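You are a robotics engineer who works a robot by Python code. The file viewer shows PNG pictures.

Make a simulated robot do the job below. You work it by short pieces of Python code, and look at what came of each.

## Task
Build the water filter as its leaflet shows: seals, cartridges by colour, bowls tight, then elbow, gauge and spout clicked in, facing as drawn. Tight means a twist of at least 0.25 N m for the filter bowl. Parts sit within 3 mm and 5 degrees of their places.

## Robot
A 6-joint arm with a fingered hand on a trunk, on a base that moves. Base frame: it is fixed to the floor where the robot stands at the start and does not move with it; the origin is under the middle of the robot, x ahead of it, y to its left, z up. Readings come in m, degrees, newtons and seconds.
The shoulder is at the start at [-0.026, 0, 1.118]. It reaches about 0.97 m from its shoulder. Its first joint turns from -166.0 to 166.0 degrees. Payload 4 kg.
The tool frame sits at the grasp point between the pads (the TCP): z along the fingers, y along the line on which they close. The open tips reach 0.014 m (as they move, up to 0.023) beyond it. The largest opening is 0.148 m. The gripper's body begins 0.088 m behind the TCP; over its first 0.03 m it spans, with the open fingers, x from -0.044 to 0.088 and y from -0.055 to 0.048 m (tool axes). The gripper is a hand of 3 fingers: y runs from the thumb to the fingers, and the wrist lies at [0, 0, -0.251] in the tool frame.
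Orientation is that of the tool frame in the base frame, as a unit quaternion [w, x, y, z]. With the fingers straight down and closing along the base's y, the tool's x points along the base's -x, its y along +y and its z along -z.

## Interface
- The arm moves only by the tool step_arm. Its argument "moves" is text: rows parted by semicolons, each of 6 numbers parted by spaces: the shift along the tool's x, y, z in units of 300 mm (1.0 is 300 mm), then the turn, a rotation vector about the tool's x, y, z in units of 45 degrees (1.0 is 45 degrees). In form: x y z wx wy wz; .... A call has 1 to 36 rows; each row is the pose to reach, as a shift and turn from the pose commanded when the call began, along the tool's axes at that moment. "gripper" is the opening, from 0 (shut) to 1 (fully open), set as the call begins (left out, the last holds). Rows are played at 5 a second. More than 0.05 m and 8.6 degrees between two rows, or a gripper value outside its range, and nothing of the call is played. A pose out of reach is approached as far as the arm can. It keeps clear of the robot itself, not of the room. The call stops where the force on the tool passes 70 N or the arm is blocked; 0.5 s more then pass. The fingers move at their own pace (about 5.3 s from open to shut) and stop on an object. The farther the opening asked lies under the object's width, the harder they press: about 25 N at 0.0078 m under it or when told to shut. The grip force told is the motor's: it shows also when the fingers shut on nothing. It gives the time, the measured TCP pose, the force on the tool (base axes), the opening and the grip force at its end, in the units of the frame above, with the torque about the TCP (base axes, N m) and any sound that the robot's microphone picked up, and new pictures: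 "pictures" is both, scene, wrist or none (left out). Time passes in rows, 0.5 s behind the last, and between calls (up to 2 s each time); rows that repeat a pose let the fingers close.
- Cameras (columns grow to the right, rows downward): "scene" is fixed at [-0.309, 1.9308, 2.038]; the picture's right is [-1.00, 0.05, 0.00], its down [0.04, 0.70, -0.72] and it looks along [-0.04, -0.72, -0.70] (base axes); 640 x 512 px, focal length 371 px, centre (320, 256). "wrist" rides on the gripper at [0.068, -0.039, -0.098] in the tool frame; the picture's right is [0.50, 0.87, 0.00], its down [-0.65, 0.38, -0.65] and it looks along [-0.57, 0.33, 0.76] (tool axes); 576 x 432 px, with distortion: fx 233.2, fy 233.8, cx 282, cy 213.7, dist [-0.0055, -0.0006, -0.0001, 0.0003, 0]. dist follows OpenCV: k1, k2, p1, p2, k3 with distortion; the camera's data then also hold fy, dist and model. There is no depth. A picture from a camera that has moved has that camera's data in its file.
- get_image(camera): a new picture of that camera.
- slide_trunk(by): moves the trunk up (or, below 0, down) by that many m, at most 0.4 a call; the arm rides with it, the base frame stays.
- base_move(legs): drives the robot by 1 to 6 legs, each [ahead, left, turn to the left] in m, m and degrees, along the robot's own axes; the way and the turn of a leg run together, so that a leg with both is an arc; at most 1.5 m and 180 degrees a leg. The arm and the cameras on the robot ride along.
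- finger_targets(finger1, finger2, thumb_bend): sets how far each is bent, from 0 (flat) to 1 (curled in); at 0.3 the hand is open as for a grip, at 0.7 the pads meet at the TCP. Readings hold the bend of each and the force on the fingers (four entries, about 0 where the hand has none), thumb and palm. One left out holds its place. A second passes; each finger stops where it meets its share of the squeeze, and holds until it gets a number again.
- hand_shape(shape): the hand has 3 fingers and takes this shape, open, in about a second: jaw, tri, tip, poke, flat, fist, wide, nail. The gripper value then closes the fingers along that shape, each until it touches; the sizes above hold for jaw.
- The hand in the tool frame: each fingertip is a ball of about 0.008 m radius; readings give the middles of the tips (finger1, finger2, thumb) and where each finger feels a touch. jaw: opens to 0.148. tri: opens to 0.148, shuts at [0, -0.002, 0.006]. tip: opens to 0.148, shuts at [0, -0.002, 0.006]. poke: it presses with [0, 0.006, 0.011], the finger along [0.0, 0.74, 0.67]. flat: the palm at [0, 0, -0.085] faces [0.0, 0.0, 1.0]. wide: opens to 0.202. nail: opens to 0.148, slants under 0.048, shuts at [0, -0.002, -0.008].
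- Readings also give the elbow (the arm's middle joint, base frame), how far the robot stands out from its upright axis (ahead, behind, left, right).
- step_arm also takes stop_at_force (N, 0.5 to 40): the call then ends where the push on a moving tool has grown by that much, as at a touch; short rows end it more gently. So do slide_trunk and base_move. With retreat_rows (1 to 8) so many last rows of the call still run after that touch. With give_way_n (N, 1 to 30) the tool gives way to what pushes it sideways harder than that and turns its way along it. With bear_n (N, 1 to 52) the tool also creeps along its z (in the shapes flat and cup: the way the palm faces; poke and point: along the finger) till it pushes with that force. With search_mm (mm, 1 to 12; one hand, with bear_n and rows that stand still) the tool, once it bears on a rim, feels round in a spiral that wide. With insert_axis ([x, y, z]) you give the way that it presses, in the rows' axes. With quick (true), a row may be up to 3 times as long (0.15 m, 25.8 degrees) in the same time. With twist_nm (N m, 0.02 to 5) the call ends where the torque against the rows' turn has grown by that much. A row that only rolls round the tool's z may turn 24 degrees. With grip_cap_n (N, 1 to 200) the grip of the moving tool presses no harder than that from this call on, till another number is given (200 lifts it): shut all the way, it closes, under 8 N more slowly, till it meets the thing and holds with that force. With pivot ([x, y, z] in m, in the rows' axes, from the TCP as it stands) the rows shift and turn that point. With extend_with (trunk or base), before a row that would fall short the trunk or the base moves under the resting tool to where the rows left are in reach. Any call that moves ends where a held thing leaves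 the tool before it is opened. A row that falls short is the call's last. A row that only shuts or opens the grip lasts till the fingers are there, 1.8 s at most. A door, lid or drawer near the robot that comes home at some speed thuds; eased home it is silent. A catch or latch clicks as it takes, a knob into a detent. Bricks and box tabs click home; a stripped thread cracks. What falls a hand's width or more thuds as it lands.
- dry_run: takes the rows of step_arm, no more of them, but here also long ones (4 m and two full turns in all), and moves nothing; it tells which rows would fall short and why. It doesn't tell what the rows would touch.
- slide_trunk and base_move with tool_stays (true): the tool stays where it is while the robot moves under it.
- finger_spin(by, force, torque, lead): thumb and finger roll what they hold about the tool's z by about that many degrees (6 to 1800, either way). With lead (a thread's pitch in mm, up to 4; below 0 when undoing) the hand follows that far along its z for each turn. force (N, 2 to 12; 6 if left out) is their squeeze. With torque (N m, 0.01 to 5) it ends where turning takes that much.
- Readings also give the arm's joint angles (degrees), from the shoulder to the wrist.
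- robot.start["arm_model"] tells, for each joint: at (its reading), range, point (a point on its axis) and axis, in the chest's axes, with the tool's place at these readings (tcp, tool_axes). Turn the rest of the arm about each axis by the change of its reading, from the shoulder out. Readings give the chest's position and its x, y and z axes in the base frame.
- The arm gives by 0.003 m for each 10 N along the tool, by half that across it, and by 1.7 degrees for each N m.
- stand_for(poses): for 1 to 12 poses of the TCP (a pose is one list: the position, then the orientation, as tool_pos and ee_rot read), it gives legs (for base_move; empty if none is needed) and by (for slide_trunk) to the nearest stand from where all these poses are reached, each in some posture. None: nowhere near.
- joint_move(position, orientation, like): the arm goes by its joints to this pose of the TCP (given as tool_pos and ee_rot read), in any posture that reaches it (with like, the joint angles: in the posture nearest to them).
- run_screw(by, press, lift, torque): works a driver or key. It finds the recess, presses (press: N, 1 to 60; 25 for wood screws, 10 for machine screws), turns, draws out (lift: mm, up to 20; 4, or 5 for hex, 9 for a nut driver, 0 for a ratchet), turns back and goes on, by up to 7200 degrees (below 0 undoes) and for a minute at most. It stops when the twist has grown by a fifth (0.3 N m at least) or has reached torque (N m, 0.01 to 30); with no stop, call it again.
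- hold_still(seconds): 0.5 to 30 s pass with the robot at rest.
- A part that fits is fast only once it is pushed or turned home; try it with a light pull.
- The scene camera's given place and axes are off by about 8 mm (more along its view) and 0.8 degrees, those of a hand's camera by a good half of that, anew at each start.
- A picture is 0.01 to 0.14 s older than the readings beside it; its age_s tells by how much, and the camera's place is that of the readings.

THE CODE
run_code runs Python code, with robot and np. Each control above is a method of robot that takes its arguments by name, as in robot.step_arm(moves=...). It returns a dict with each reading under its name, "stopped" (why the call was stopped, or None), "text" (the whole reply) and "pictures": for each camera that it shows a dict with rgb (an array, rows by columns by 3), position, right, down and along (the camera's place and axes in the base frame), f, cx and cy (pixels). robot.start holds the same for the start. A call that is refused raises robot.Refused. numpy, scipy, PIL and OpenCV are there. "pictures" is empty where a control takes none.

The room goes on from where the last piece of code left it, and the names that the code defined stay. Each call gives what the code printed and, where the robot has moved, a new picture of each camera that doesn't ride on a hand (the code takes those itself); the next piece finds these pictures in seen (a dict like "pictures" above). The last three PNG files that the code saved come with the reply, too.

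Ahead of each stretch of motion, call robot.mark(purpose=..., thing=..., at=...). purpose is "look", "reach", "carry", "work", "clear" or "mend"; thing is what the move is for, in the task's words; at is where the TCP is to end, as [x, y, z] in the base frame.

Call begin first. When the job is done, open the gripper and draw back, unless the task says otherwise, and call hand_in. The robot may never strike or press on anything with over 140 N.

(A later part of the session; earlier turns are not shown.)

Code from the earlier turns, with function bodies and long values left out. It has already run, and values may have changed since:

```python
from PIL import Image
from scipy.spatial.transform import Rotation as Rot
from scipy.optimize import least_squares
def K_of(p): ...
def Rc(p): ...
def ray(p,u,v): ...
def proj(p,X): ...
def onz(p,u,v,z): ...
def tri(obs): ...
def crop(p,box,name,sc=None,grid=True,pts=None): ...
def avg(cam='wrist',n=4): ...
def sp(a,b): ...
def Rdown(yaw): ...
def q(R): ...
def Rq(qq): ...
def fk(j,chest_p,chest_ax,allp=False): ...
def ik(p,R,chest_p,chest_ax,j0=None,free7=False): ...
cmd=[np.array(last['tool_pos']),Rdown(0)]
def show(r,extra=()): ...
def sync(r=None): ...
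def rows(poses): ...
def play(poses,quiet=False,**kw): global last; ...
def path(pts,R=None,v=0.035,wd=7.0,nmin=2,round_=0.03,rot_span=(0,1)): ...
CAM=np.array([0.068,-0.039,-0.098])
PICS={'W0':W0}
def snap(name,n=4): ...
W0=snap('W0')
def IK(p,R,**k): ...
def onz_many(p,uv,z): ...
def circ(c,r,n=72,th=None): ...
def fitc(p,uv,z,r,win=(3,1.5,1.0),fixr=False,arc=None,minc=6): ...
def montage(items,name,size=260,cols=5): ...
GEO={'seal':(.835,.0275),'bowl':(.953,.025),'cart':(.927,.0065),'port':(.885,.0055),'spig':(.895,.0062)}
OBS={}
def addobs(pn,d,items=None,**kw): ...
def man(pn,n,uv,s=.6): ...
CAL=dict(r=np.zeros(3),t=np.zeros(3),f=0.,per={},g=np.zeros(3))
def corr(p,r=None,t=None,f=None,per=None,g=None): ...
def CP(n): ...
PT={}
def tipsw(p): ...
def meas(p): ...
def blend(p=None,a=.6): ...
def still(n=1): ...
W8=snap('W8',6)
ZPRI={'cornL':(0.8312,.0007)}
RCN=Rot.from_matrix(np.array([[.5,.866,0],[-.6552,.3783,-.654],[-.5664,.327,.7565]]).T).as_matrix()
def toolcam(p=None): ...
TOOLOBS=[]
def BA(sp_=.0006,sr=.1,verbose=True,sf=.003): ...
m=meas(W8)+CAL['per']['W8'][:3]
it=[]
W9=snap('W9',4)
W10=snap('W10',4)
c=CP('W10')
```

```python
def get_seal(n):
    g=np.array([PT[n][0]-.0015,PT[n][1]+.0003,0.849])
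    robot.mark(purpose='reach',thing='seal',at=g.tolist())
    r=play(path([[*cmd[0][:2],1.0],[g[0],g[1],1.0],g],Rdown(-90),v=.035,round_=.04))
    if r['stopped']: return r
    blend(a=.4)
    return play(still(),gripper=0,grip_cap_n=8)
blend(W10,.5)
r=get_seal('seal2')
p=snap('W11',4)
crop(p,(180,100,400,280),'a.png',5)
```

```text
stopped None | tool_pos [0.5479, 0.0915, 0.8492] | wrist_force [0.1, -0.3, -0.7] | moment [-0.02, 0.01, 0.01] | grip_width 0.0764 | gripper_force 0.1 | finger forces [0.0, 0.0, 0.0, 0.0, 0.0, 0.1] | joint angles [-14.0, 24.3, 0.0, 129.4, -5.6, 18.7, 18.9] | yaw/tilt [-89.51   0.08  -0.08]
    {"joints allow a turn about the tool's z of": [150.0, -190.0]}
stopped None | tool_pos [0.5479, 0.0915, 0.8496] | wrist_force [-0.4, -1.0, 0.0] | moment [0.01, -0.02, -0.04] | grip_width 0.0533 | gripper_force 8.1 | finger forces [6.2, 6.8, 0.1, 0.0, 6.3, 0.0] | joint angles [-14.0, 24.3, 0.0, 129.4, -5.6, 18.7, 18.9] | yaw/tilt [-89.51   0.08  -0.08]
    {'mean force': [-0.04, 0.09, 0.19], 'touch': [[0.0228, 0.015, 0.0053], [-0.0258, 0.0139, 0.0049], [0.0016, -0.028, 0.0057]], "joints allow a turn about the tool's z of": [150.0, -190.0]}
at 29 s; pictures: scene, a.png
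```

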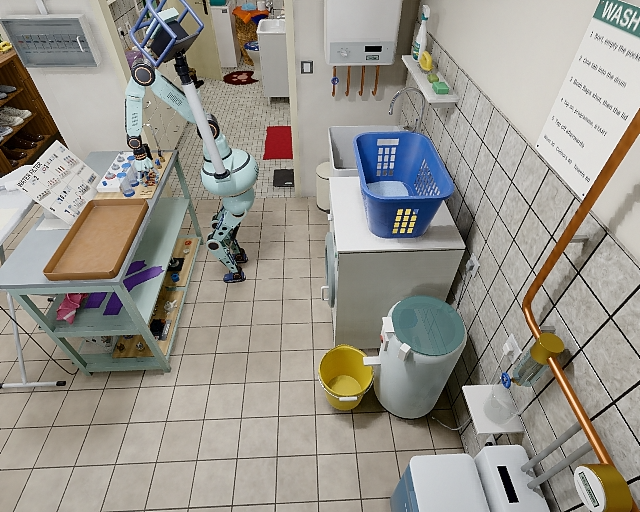

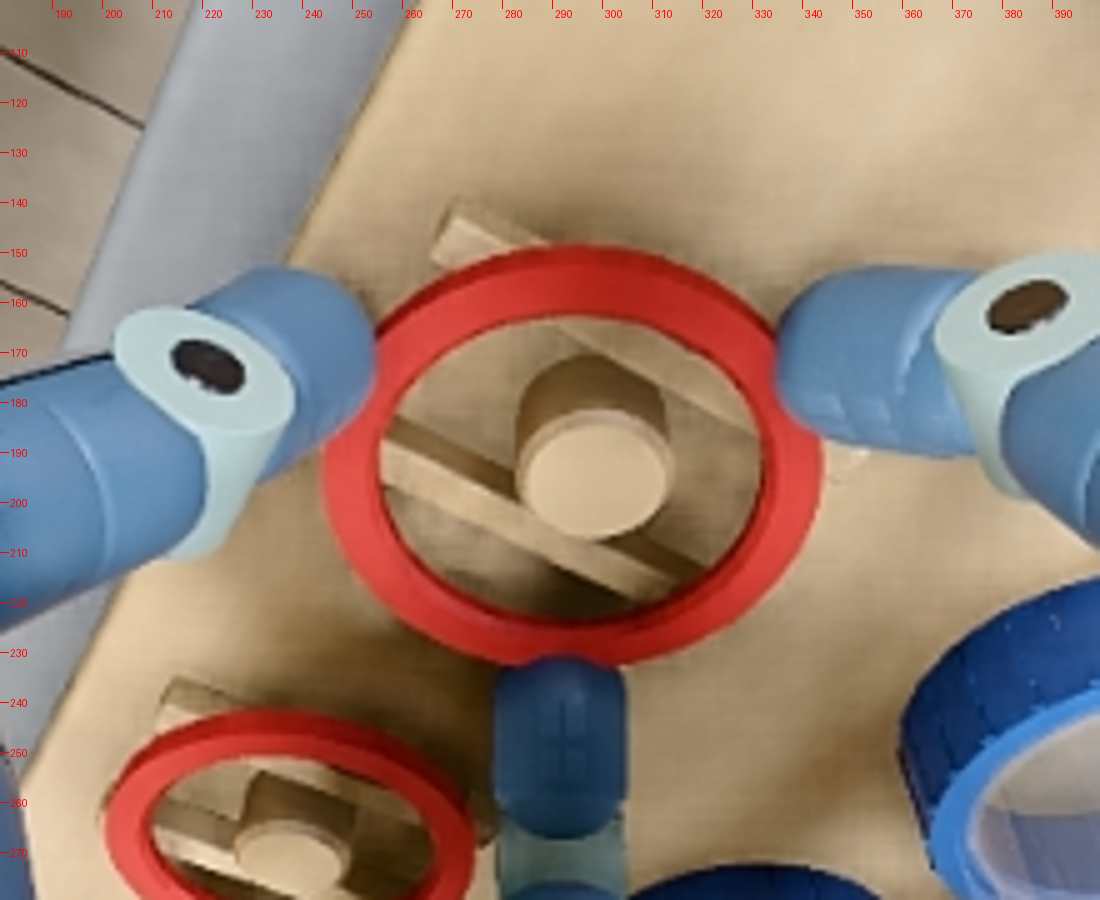

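```python
def ring_vs(pn,sn):
    p=PICS[pn];c=CP(pn);m=np.array(p['position'])-p['tool'][1].apply(CAM)
    dz=.003
    for _ in range(3):
        f=fitc(c,(296,199),m[2]-dz,.0287,win=(4,2,1),arc=[(-160,-75),(-45,40)]); dz=np.clip(dz+(.0287-f['r'])/.267,.001,.006)
    g=fitc(c,proj(c,[*PT[sn][:2],.8865])[0],.8865,.021,win=(3,2,1),arc=[(-130,10)],fixr=True)
    h=fitc(c,proj(c,[*PT[sn][:2],.871])[0],.871,.0211,win=(3,2,1),arc=[(40,200)],fixr=True)
    montage([('ring',c,f),('top',c,g),('foot',c,h)],'a.png',400,3)
    d=(g['c']+h['c'])[:2]/2-f['c'][:2]
    print('ring-tool',f['c']-m,'boss',g['c'],h['c'],'shift',d,f['inl'],g['inl'],h['inl']);return d
def seal_over(sn,pn):
    t=PT[sn][:2]-[.002,0]
    robot.mark(purpose='carry',thing='seal',at=[*t,0.885])
    r=play(path([[*cmd[0][:2],1.0],[*t,1.0],[*t,0.92]],Rdown(-90),v=.035,round_=.04))
    snap(pn,4); return ring_vs(pn,sn)
d=seal_over('spig2','W12')
```

```text
stopped None | tool_pos [0.763, -0.0253, 0.9215] | wrist_force [-0.5, -0.1, 1.1] | moment [0.02, 0.01, 0.02] | grip_width 0.0532 | gripper_force 7.8 | finger forces [5.9, 6.2, 0.1, 0.0, 6.7, 0.0] | joint angles [2.5, 36.3, 0.0, 84.7, 0.1, 51.0, -2.4] | yaw/tilt [-90.16  -0.08  -0.08]
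    {'touch': [[0.0242, 0.0139, 0.005], [-0.0261, 0.0133, 0.0048], [0.0011, -0.0283, 0.0059]], "joints allow a turn about the tool's z of": [170.0, -170.0]}
ring-tool [ 0.0021 -0.0017 -0.004 ] boss [ 0.7662 -0.0229  0.8865] [ 0.7663 -0.023   0.871 ] shift [0.0012 0.0027] 0.9318181818181818 0.8 0.925
at 32 s; pictures: scene, a.png
```

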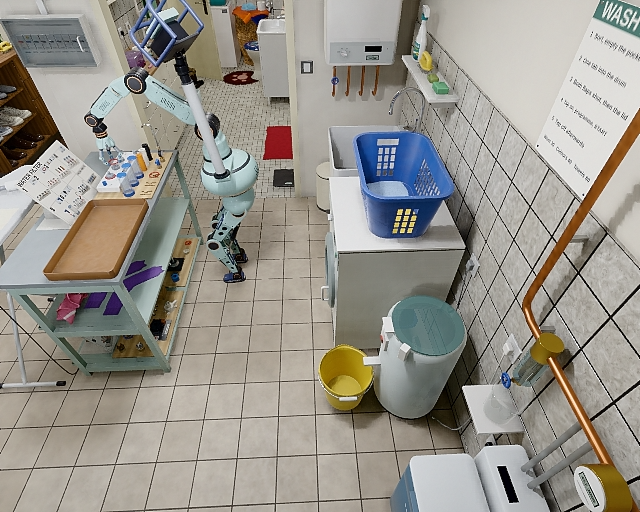

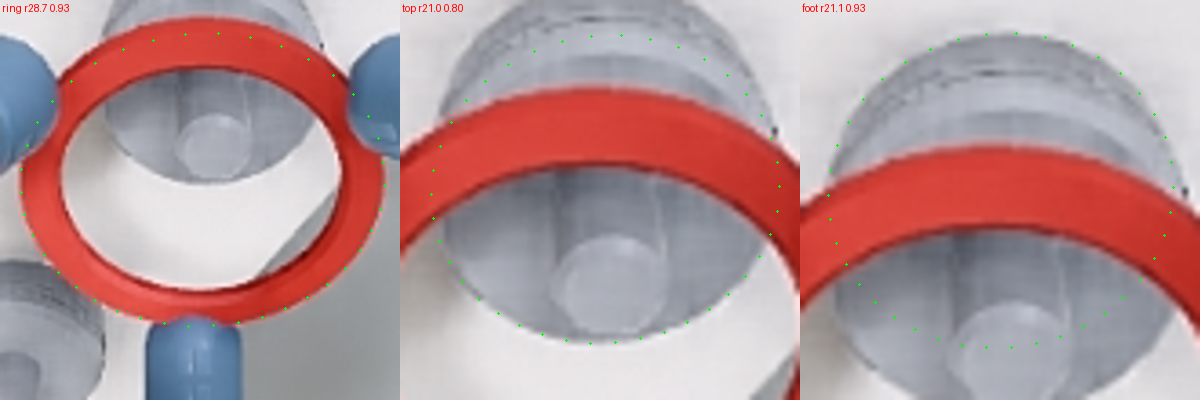

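```python
def seal_down(d,pn):
    cmd[0][2]=(cmd[0][2]+2*meas(PICS[pn])[2])/3
    t=cmd[0][:2]+d
    r=play(path([[*t,.908],[*t,.8852]],v=.008),stop_at_force=3)
    if r['tool_pos'][2]<.8875:
        robot.mark(purpose='clear',thing='seal',at=cmd[0].tolist())
        r=play(still(),gripper=0.52)
    p=snap(pn+'b',4);crop(p,(180,20,400,280),'a.png',4)
seal_down(d,'W12')
```

```text
stopped stopped in row 6: the force on the tool changed by as much as was asked; the commanded pose now lies on the row's line, as far along as the tool got | tool_pos [0.7635, -0.0226, 0.8906] | wrist_force [0.8, -0.2, -0.3] | moment [0.01, -0.02, 0.02] | grip_width 0.0533 | gripper_force 8.2 | finger forces [5.7, 6.6, 0.0, 0.1, 7.2, 0.0] | joint angles [2.2, 39.1, 0.0, 84.9, 0.1, 47.9, -2.0] | yaw/tilt [-90.16  -0.16   0.  ]
    {'touch': [[0.0227, 0.0137, 0.006], [-0.0253, 0.0125, 0.0054], [0.0008, -0.0279, 0.007]], "joints allow a turn about the tool's z of": [170.0, -170.0], 'stopped in row 6': "the force on the tool changed by as much as was asked; the commanded pose now lies on the row's line, as far along as the tool got"}
at 35 s; pictures: scene, a.png
```

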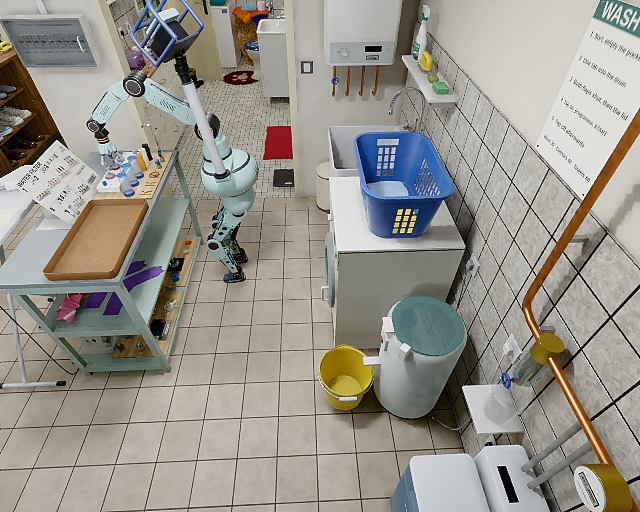

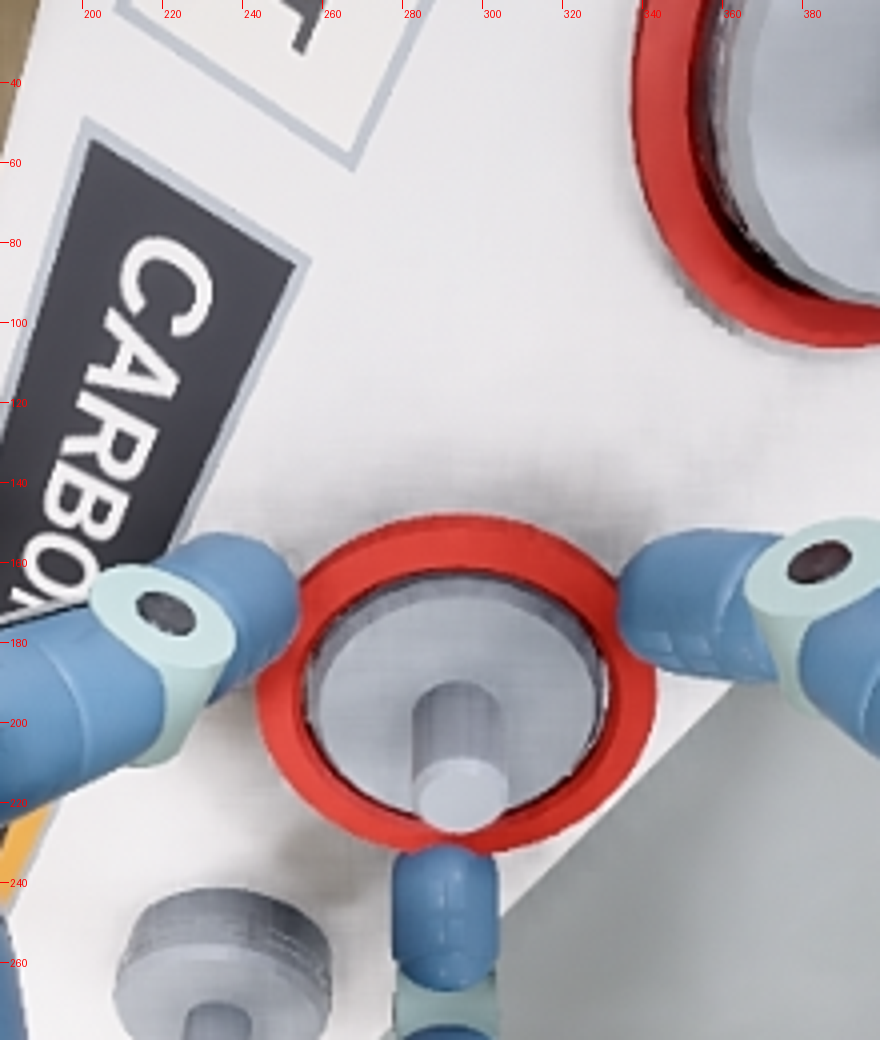

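```python
r=play(path([[cmd[0][0]-.0002,cmd[0][1]-.0002,.8852]],v=.004),stop_at_force=4)
if r['tool_pos'][2]<.8875:
    robot.mark(purpose='clear',thing='seal',at=cmd[0].tolist())
    r=play(still(),gripper=0.52)
p=snap('W13',4);crop(p,(180,100,400,280),'a.png',5)
```

```text
stopped None | tool_pos [0.765, -0.0224, 0.8867] | wrist_force [-0.8, 0.2, -0.6] | moment [-0.02, 0.01, 0.01] | grip_width 0.0533 | gripper_force 7.9 | finger forces [5.8, 6.7, 0.0, 0.0, 7.1, 0.0] | joint angles [2.2, 39.6, 0.0, 84.9, 0.1, 47.4, -2.0] | yaw/tilt [-90.16  -0.16   0.  ]
    {'touch': [[0.0231, 0.014, 0.0043], [-0.0252, 0.0129, 0.0047], [0.0002, -0.0276, 0.0055]], "joints allow a turn about the tool's z of": [170.0, -170.0]}
stopped None | tool_pos [0.765, -0.0224, 0.8867] | wrist_force [0.2, 0.8, 0.4] | moment [-0.01, 0.0, 0.03] | grip_width 0.0767 | gripper_force 0.1 | finger forces [0.0, 0.0, 0.0, 0.0, 0.0, 0.0] | joint angles [2.2, 39.6, 0.0, 84.9, 0.1, 47.4, -2.0] | yaw/tilt [-90.16  -0.16   0.  ]
    {'mean force': [-0.07, -0.23, -0.06], "joints allow a turn about the tool's z of": [170.0, -170.0]}
at 37 s; pictures: scene, a.png
```

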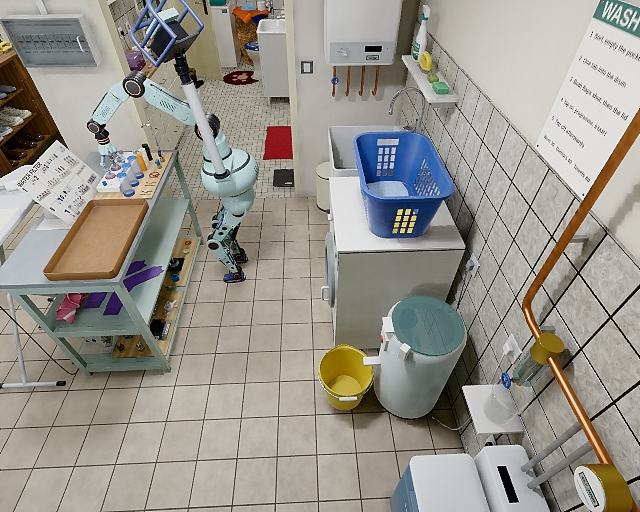

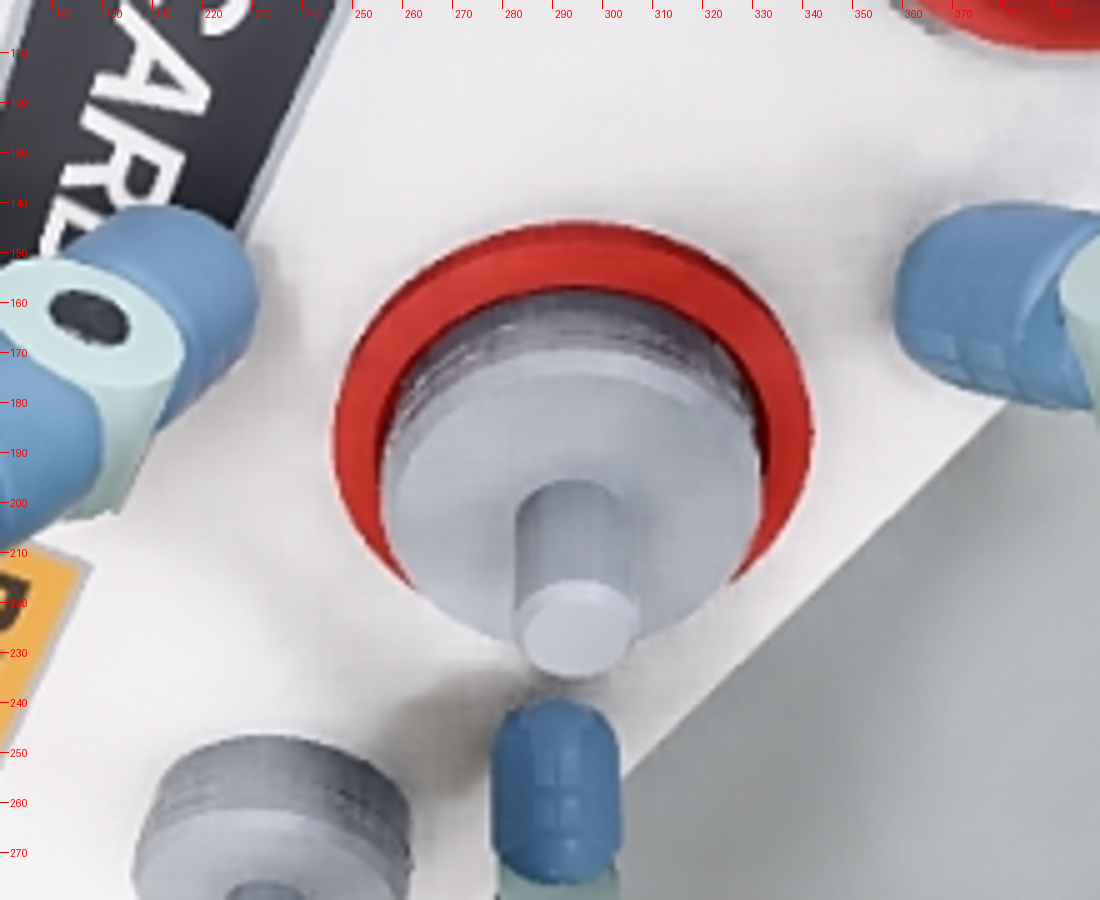

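```python
e=tri([(CP('W0'),302.5,225),(CP('W4'),220,266.5)]);print('elbow mouth',e)
print('elbow stand',tri([(CP('W0'),291,209.5),(CP('W4'),218.5,257)]))
print('gauge',tri([(CP('W0'),261,208),(CP('W4'),199,298)]))
print('bowl3',onz(CP('W1'),*OBS[('W1','bowl3')]['uv'],.955))
if e[0][1]<-.035 and e[0][0]<.553:
    blend(p,.4)
    r=get_seal('seal3')
    p=snap('W14',4)
    crop(p,(100,100,420,400),'a.png',4)
```

```text
elbow mouth (array([ 0.5406, -0.0535,  0.8836]), [[-0.1, 0.2], [-0.2, -0.2]])
elbow stand (array([ 0.5406, -0.0821,  0.8467]), [[0.0, -0.0], [0.0, 0.1]])
gauge (array([ 0.5406, -0.1554,  0.886 ]), [[0.1, -0.1], [0.1, 0.2]])
bowl3 [0.6383 0.0081 0.955 ]
stopped None | tool_pos [0.5472, 0.0089, 0.8495] | wrist_force [0.3, 0.1, 0.1] | moment [-0.04, -0.02, 0.0] | grip_width 0.0771 | gripper_force 0.1 | finger forces [0.1, 0.1, 0.0, 0.0, 0.1, 0.0] | joint angles [-1.4, 23.3, 0.0, 131.4, -1.4, 17.3, 3.0] | yaw/tilt [-90.16  -0.08  -0.08]
    {"joints allow a turn about the tool's z of": [170.0, -170.0]}
stopped None | tool_pos [0.5473, 0.009, 0.8498] | wrist_force [0.4, 0.7, 0.5] | moment [-0.03, 0.0, 0.02] | grip_width 0.0534 | gripper_force 7.4 | finger forces [6.5, 6.0, 0.0, 0.0, 5.6, 0.1] | joint angles [-1.4, 23.2, 0.0, 131.4, -1.5, 17.3, 3.0] | yaw/tilt [-90.16  -0.16   0.  ]
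    {'mean force': [-0.23, 0.02, 0.25], 'touch': [[0.0247, 0.0148, 0.0062], [-0.0249, 0.0138, 0.0075], [0.0007, -0.0262, 0.006]], "joints allow a turn about the tool's z of": [170.0, -170.0]}
at 42 s; pictures: scene, a.png
```

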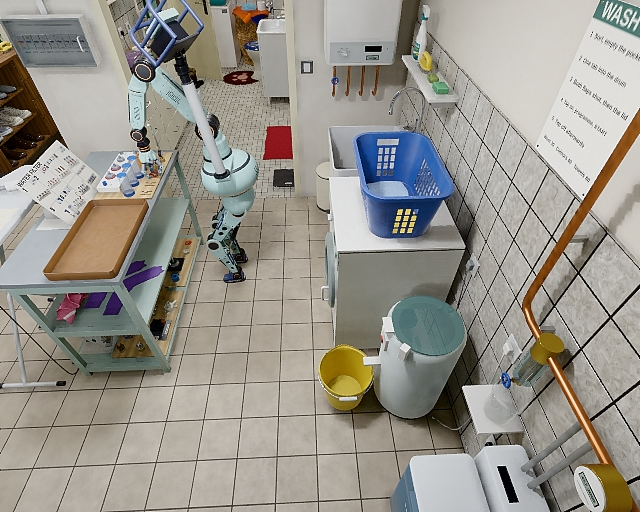

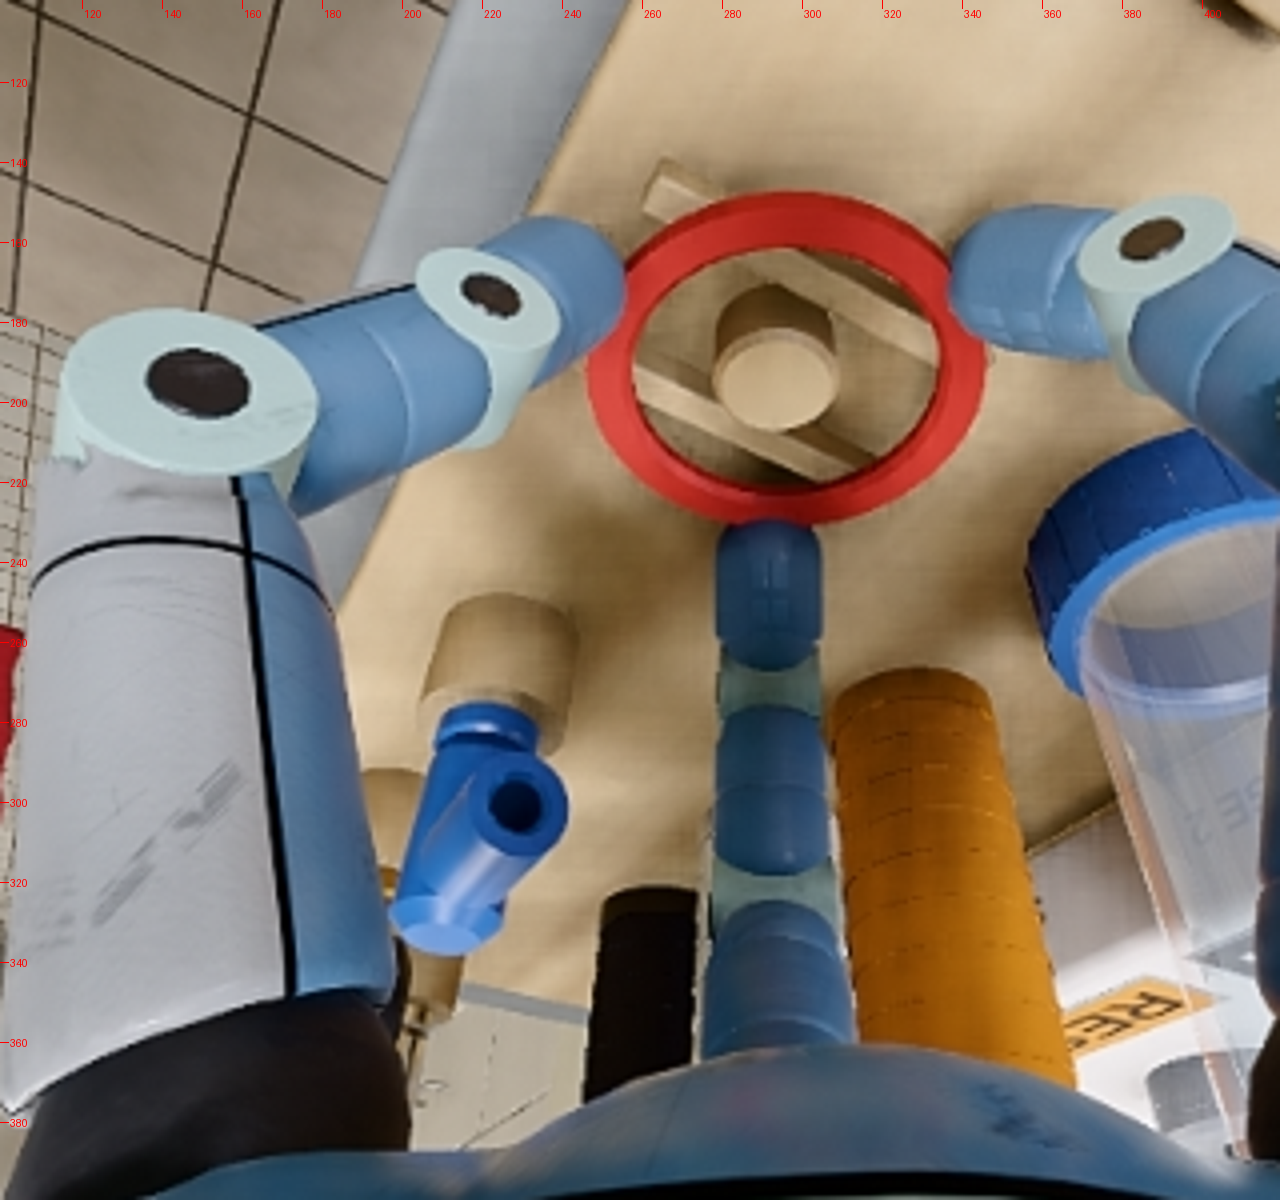

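```python
blend(p,.3)
d=seal_over('spig3','W15')
crop(PICS['W15'],(0,0,576,432),'b.png',2)
```

```text
stopped None | tool_pos [0.7657, -0.1109, 0.9197] | wrist_force [0.3, 1.0, -0.2] | moment [0.02, 0.01, 0.02] | grip_width 0.0525 | gripper_force 8.5 | finger forces [6.4, 5.4, 0.0, 0.0, 5.9, 0.0] | joint angles [11.1, 38.3, 0.0, 81.2, 1.8, 52.6, -12.5] | yaw/tilt [-89.51  -0.08  -0.08]
    {'touch': [[0.0246, 0.015, 0.0059], [-0.0247, 0.0143, 0.0079], [0.001, -0.0269, 0.006]], "joints allow a turn about the tool's z of": [180.0, -160.0]}
ring-tool [ 0.0017  0.0005 -0.005 ] boss [ 0.7652 -0.1109  0.8865] [ 0.7653 -0.1112  0.871 ] shift [-0.0029  0.0002] 0.8863636363636364 0.7714285714285715 0.925
at 46 s; pictures: scene, a.png, b.png
```

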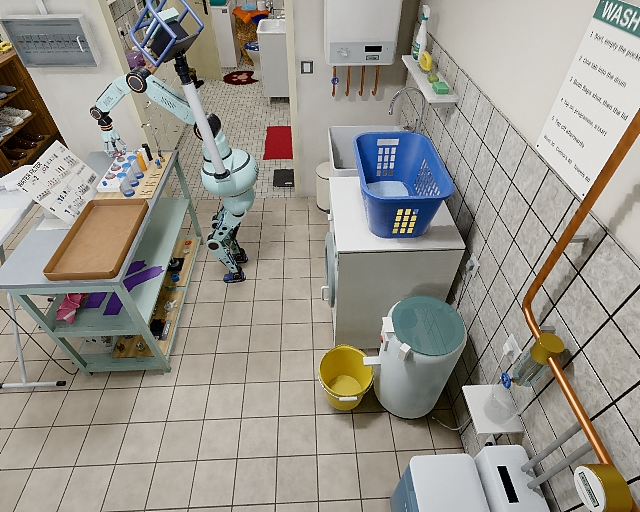

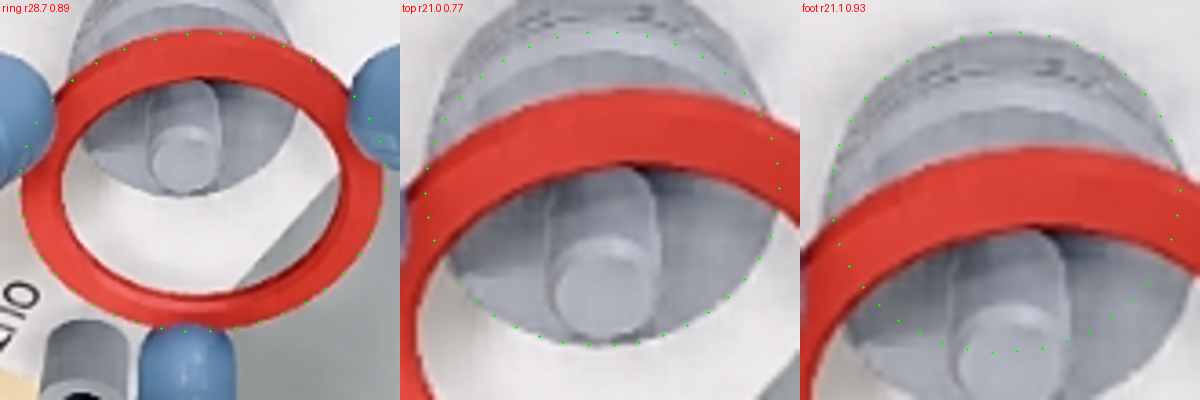

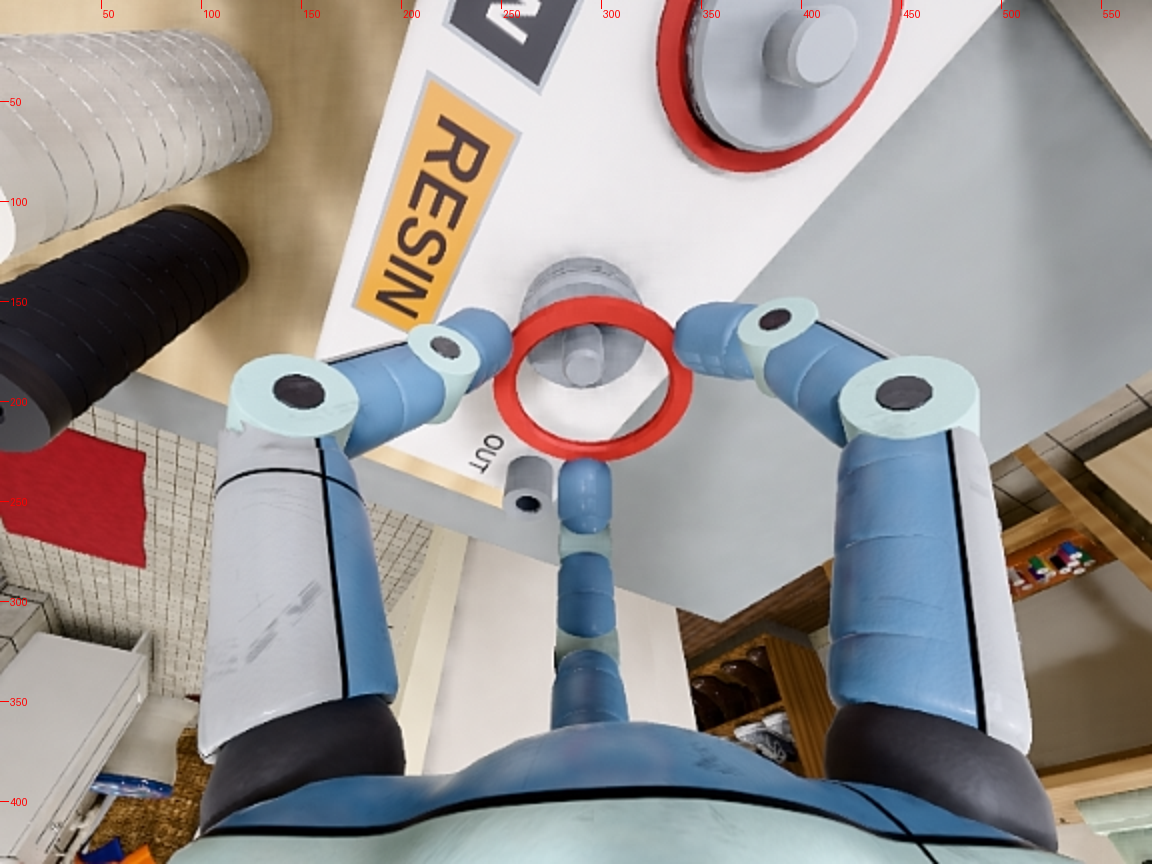

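```python
seal_down(np.array([-.0032,.0005]),'W15')
```

```text
stopped stopped in row 6: the force on the tool changed by as much as was asked; the commanded pose now lies on the row's line, as far along as the tool got | tool_pos [0.7638, -0.11, 0.8924] | wrist_force [4.2, 0.2, -1.4] | moment [-0.01, -0.03, -0.03] | grip_width 0.0498 | gripper_force 8.1 | finger forces [5.6, 5.5, 0.1, 0.0, 0.4, 0.0] | joint angles [11.0, 40.2, 0.0, 82.7, 1.9, 49.0, -12.5] | yaw/tilt [-89.51  -0.08   0.08]
    {'touch': [[0.0247, 0.0135, 0.006], [-0.0253, 0.013, 0.0074], [-0.0001, -0.0196, 0.0081]], "joints allow a turn about the tool's z of": [180.0, -160.0], 'stopped in row 6': "the force on the tool changed by as much as was asked; the commanded pose now lies on the row's line, as far along as the tool got"}
at 50 s; pictures: scene, a.png
```

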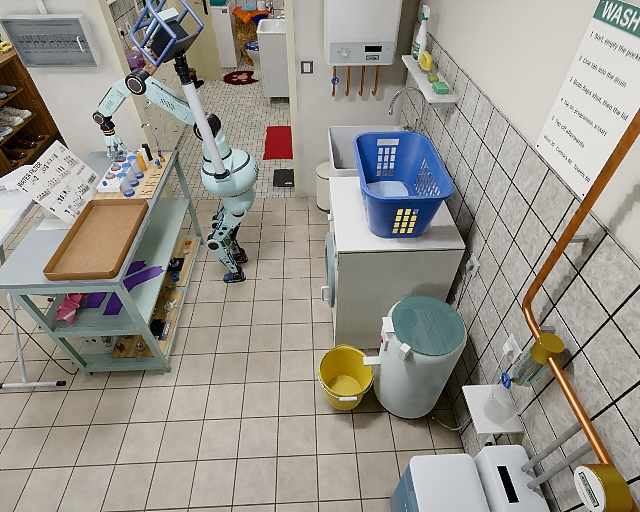

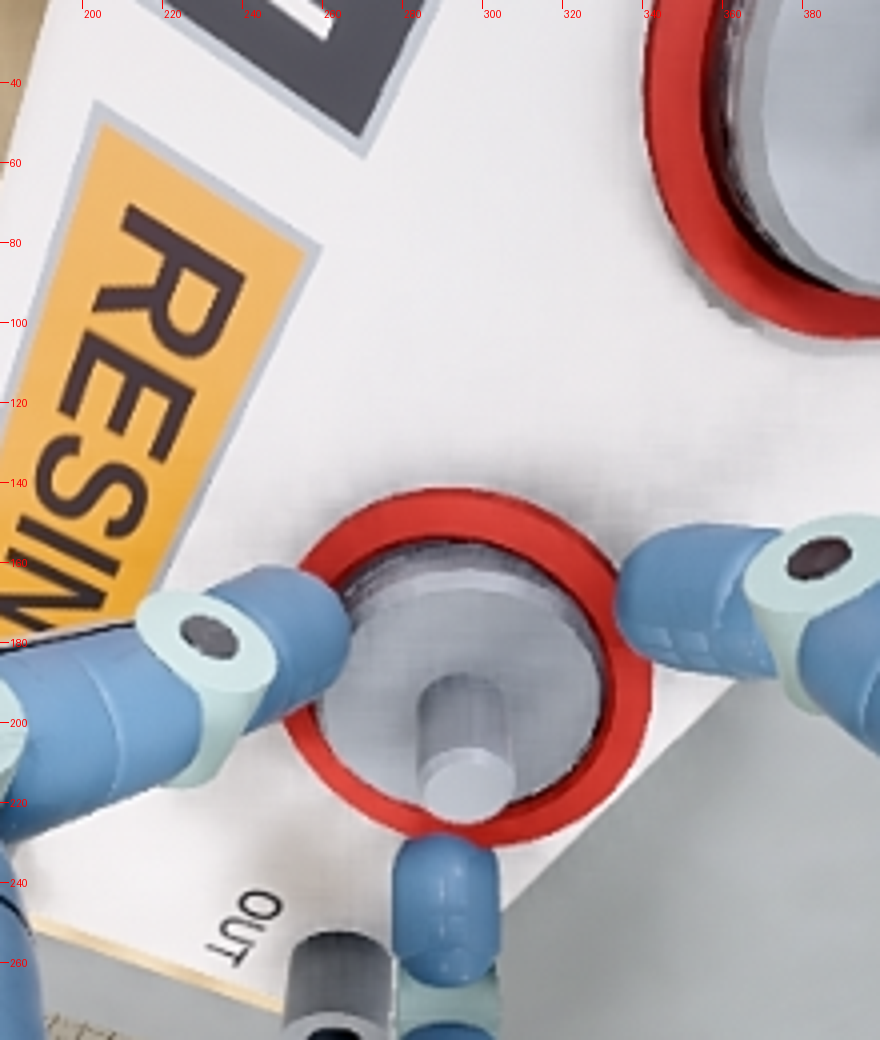

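```python
robot.mark(purpose='clear',thing='seal',at=cmd[0].tolist())
r=play(still(),gripper=0.52)
p=snap('W16',4);c=CP('W16');crop(p,(180,100,400,280),'a.png',6,pts=proj(c,circ([.7653,-.1112,.871],.0287,36)))
```

```text
stopped None | tool_pos [0.7641, -0.11, 0.8929] | wrist_force [-0.3, -0.1, 0.5] | moment [0.05, -0.04, 0.01] | grip_width 0.0764 | gripper_force 0.0 | finger forces [0.0, 0.0, 0.0, 0.0, 0.0, 0.1] | joint angles [11.0, 40.4, 0.0, 82.3, 1.9, 49.4, -12.5] | yaw/tilt [-89.6   -0.16  -0.  ]
    {'mean force': [0.41, -0.07, 0.1], "joints allow a turn about the tool's z of": [180.0, -160.0]}
at 53 s; pictures: scene, a.png
```

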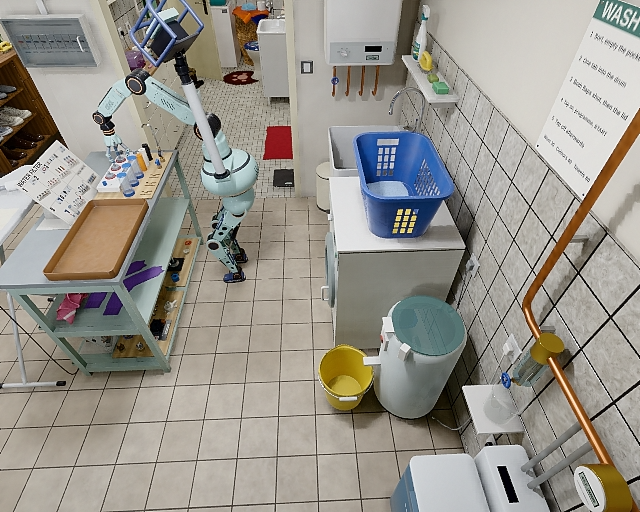

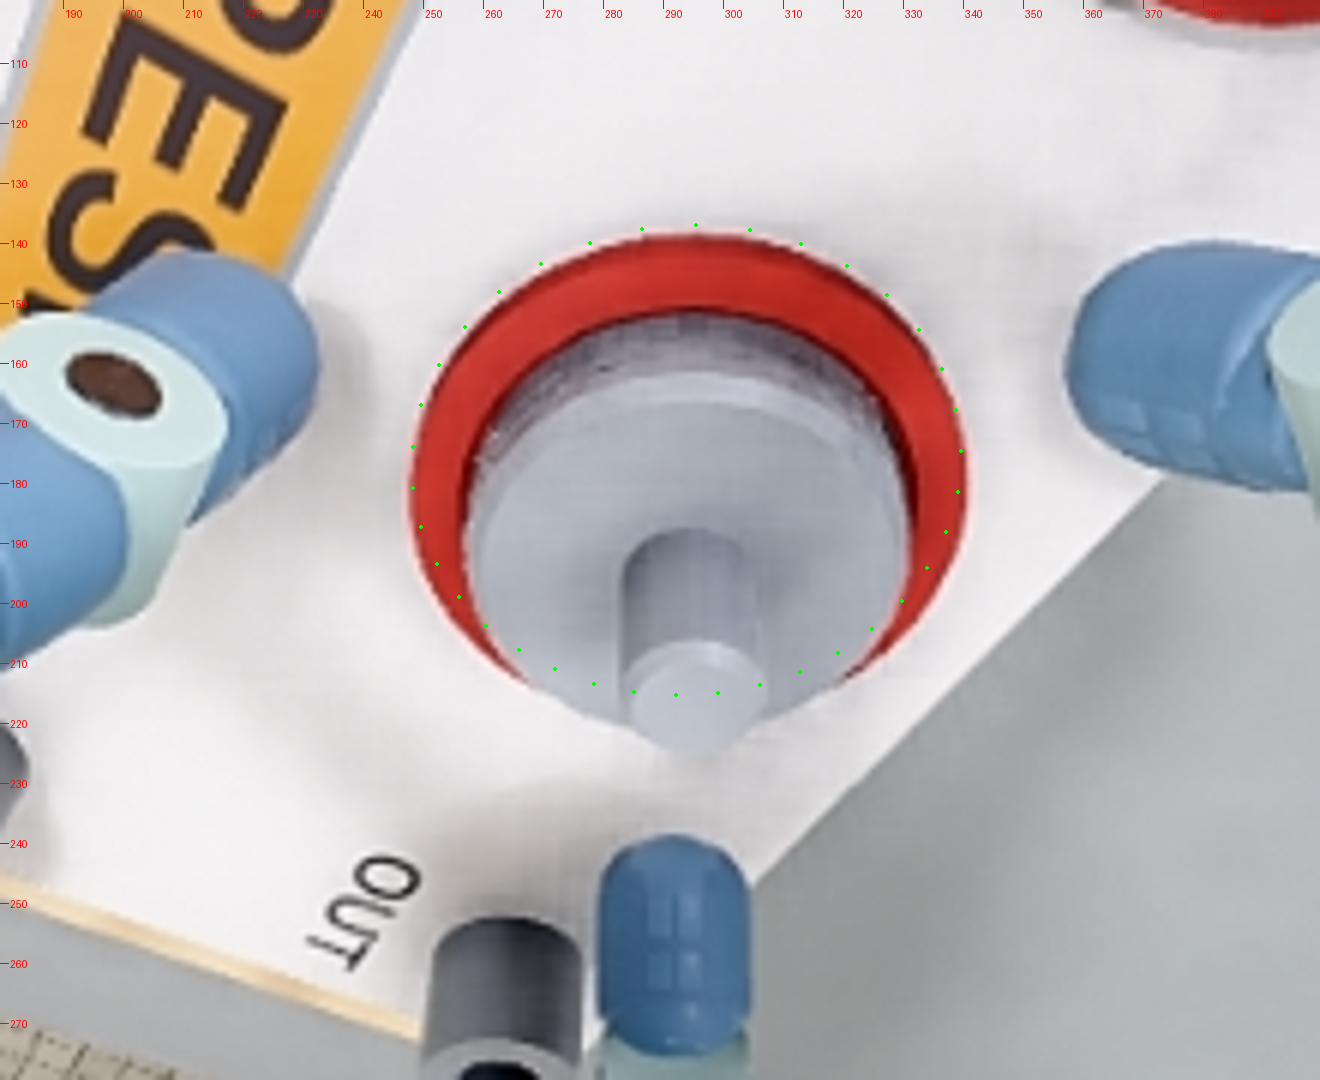

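```python
blend(p,.5)
g=PT['cartW'].copy()
robot.mark(purpose='reach',thing='white cartridge',at=[g[0],g[1],.918])
r=play(path([[*cmd[0][:2],.985],[g[0]-.001,g[1],.985],[g[0]-.001,g[1],.96]],Rdown(-90.5),v=.03,round_=.04),gripper=0.52 if False else 0.34)
p=snap('W17',6);crop(p,(0,0,576,432),'a.png',2);crop(p,(150,20,420,360),'b.png',4)
```

```text
stopped None | tool_pos [0.6238, -0.1227, 0.9609] | wrist_force [0.3, -0.1, -0.2] | moment [0.02, -0.02, 0.02] | grip_width 0.0502 | gripper_force 0.0 | finger forces [0.1, 0.0, 0.0, 0.0, 0.1, 0.0] | joint angles [16.4, 18.0, 0.0, 111.7, 3.9, 42.8, -18.5] | yaw/tilt [-90.49   0.49  -0.  ]
    {"joints allow a turn about the tool's z of": [190.0, -150.0]}
at 56 s; pictures: scene, a.png, b.png
```

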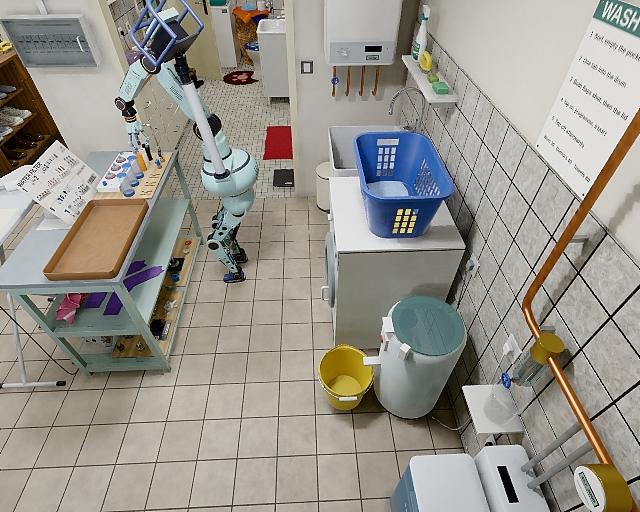

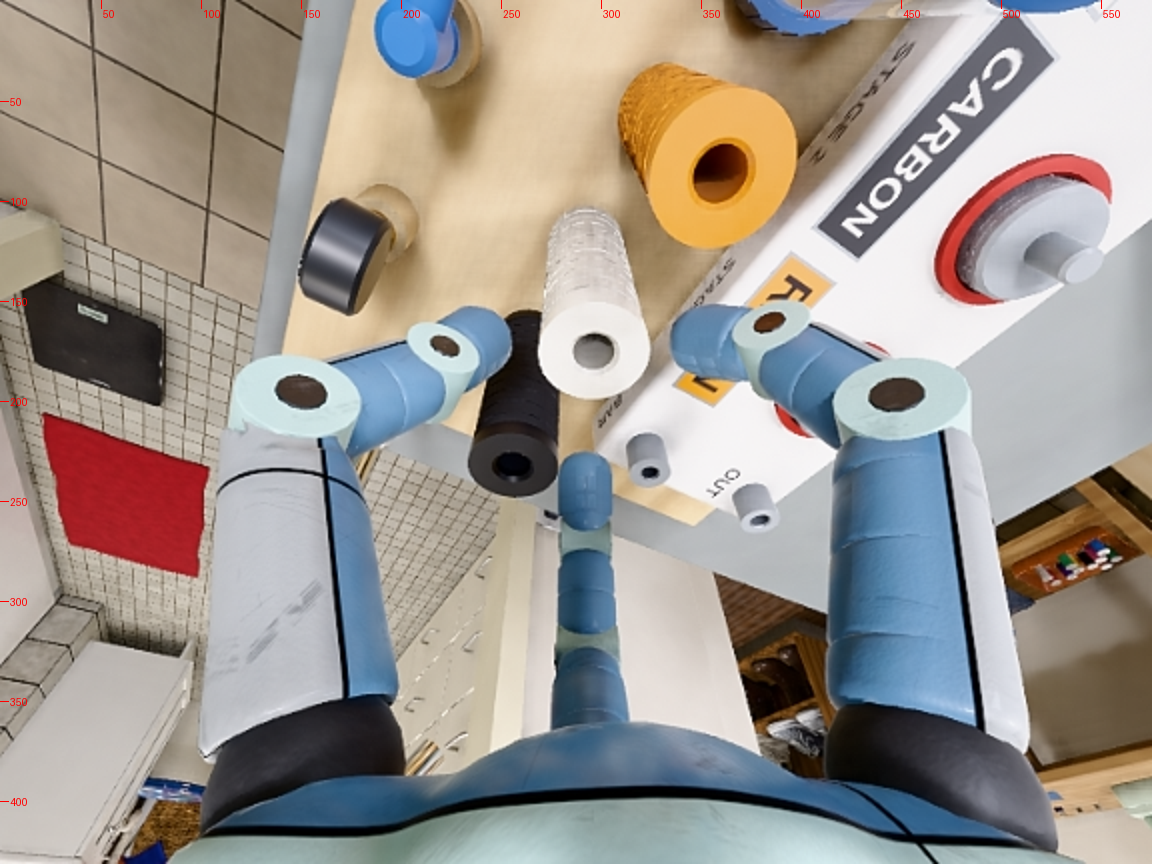

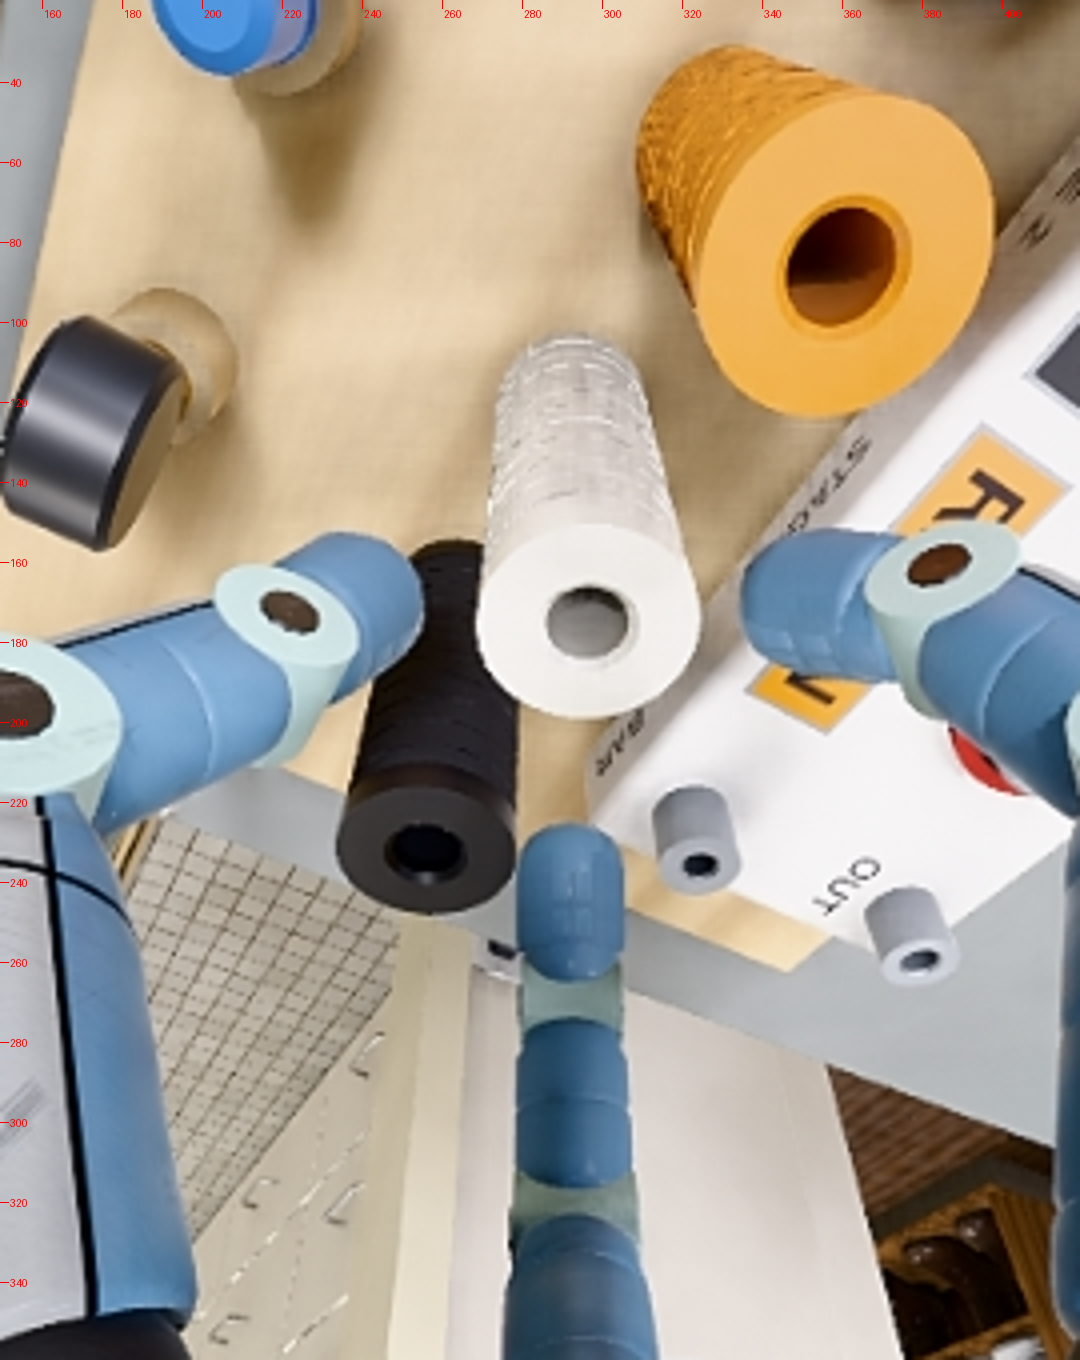

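```python
it=[]
addobs('W17',{'cartW':(296,174.5),'cartO':(359,85),'cartB':(255.5,232.5)},None,win=(2,1,1))
for n in('cartW','cartO','cartB'):
    pp=PICS['W17'];d=PT[n]-pp['position'];a=np.degrees(np.arctan2(d[1],d[0]))
    f=fitc(pp,OBS[('W17',n)]['uv'],.933,.0175,win=(3,1.5,1),arc=[(a-110,a+110)]);OBS[('W17',n)]=f;it.append((n,pp,f))
GEO['port']=(.891,.0042)
addobs('W17',{'portG':(324,235),'portS':(379,259)},it,win=(1.5,1,1),minc=3)
addobs('W17',{'spig2':(540.5,132)},it,win=(2,1,1),minc=3)
addobs('W15',{'portS':(263.5,251.5),'spig3':(291,184.5),'spig2':(412.5,23.5)},it,win=(2,1,1),minc=3)
addobs('W16',{'spig3':(295,216.5)},it,win=(2,1,1),minc=3)
addobs('W13',{'spig2':(295,226)},it,win=(2,1,1),minc=3)
addobs('W10',{'spig1':(300,226.5)},it,win=(2,1,1),minc=3)
del OBS[('W8','cartW')],OBS[('W8','cartB')]
for k,o in OBS.items():
    if k[1].startswith('cart') and k[0]!='W17': o['s']=.6
montage(it,'a.png',220,6)
BA()
im=Image.new('RGB',(1500,1200))
for i,(n,b) in enumerate([('W8',(360,185,410,245)),('W8',(490,60,550,120))]):
    im.paste(Image.fromarray(PICS[n]['rgb']).crop(b).resize(((b[2]-b[0])*10,600),Image.BICUBIC),(i*750,0))
im.paste(Image.fromarray(PICS['W10']['rgb']).crop((326,80,576,280)).resize((750,600),Image.BICUBIC),(0,600))
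im.paste(Image.fromarray(PICS['W17']['rgb']).crop((135,85,215,160)).resize((640,600),Image.BICUBIC),(750,600))
im.save('b.png')
```

```text
cost 35.4 dof 70 r [-0.   -0.61 -0.17] [0.1 0.1 0.1] t [-5.1  2.6 -5. ] [0.8 1.2 1.1] f 0.0002 g [ 0.0016  0.0008 -0.0003]
bowl1 [0.6395 0.1827 0.9552] [1.1 0.9 1.5] r [25.4, 25.9, 26.0]
bowl2 [0.6436 0.088  0.9544] [1.  1.  1.5] r [27.2, 25.8, 27.0]
cartB [ 0.6261 -0.1824  0.9328] [1.  1.3 1.8] r [6.4, 6.2, 17.9]
cartO [ 0.6282 -0.0621  0.9319] [0.9 0.8 1.6] r [6.3, 6.6, 6.0, 18.3]
cartW [ 0.6272 -0.1226  0.9323] [0.9 1.  1.8] r [5.9, 5.8, 18.3]
cornL [0.5119 0.2245 0.831 ] [0.9 0.9 0.7] r []
portE [0.7681 0.1446 0.8907] [0.8 0.8 1.6] r [5.9, 6.1, 6.2, 5.8, 6.2]
portG [ 0.7062 -0.1909  0.8904] [1.1 1.1 1.9] r [3.8, 4.1, 4.3]
portS [ 0.7861 -0.1917  0.8904] [1.  1.  1.7] r [4.1, 4.8, 4.7, 5.1, 5.3]
seal1 [0.5516 0.1785 0.8428] [0.9 0.9 1.6] r [29.0, 28.6, 28.9]
seal2 [0.5502 0.0934 0.8436] [0.9 1.  1.6] r [28.9, 28.5, 28.5]
seal3 [0.5492 0.0081 0.8435] [0.9 1.1 1.6] r [28.9, 28.5, 28.5]
spig1 [0.767  0.0648 0.904 ] [0.8 0.8 1.6] r [6.4, 6.2, 6.8, 6.2, 6.5]
spig2 [ 0.766  -0.0235  0.9042] [0.8 0.8 1.5] r [6.6, 6.4, 7.3, 6.6, 6.7, 6.5, 6.6]
spig3 [ 0.7653 -0.112   0.9038] [0.9 1.  1.6] r [6.8, 6.9, 7.1, 6.6]
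big {}
at 56 s; pictures: a.png, b.png
```

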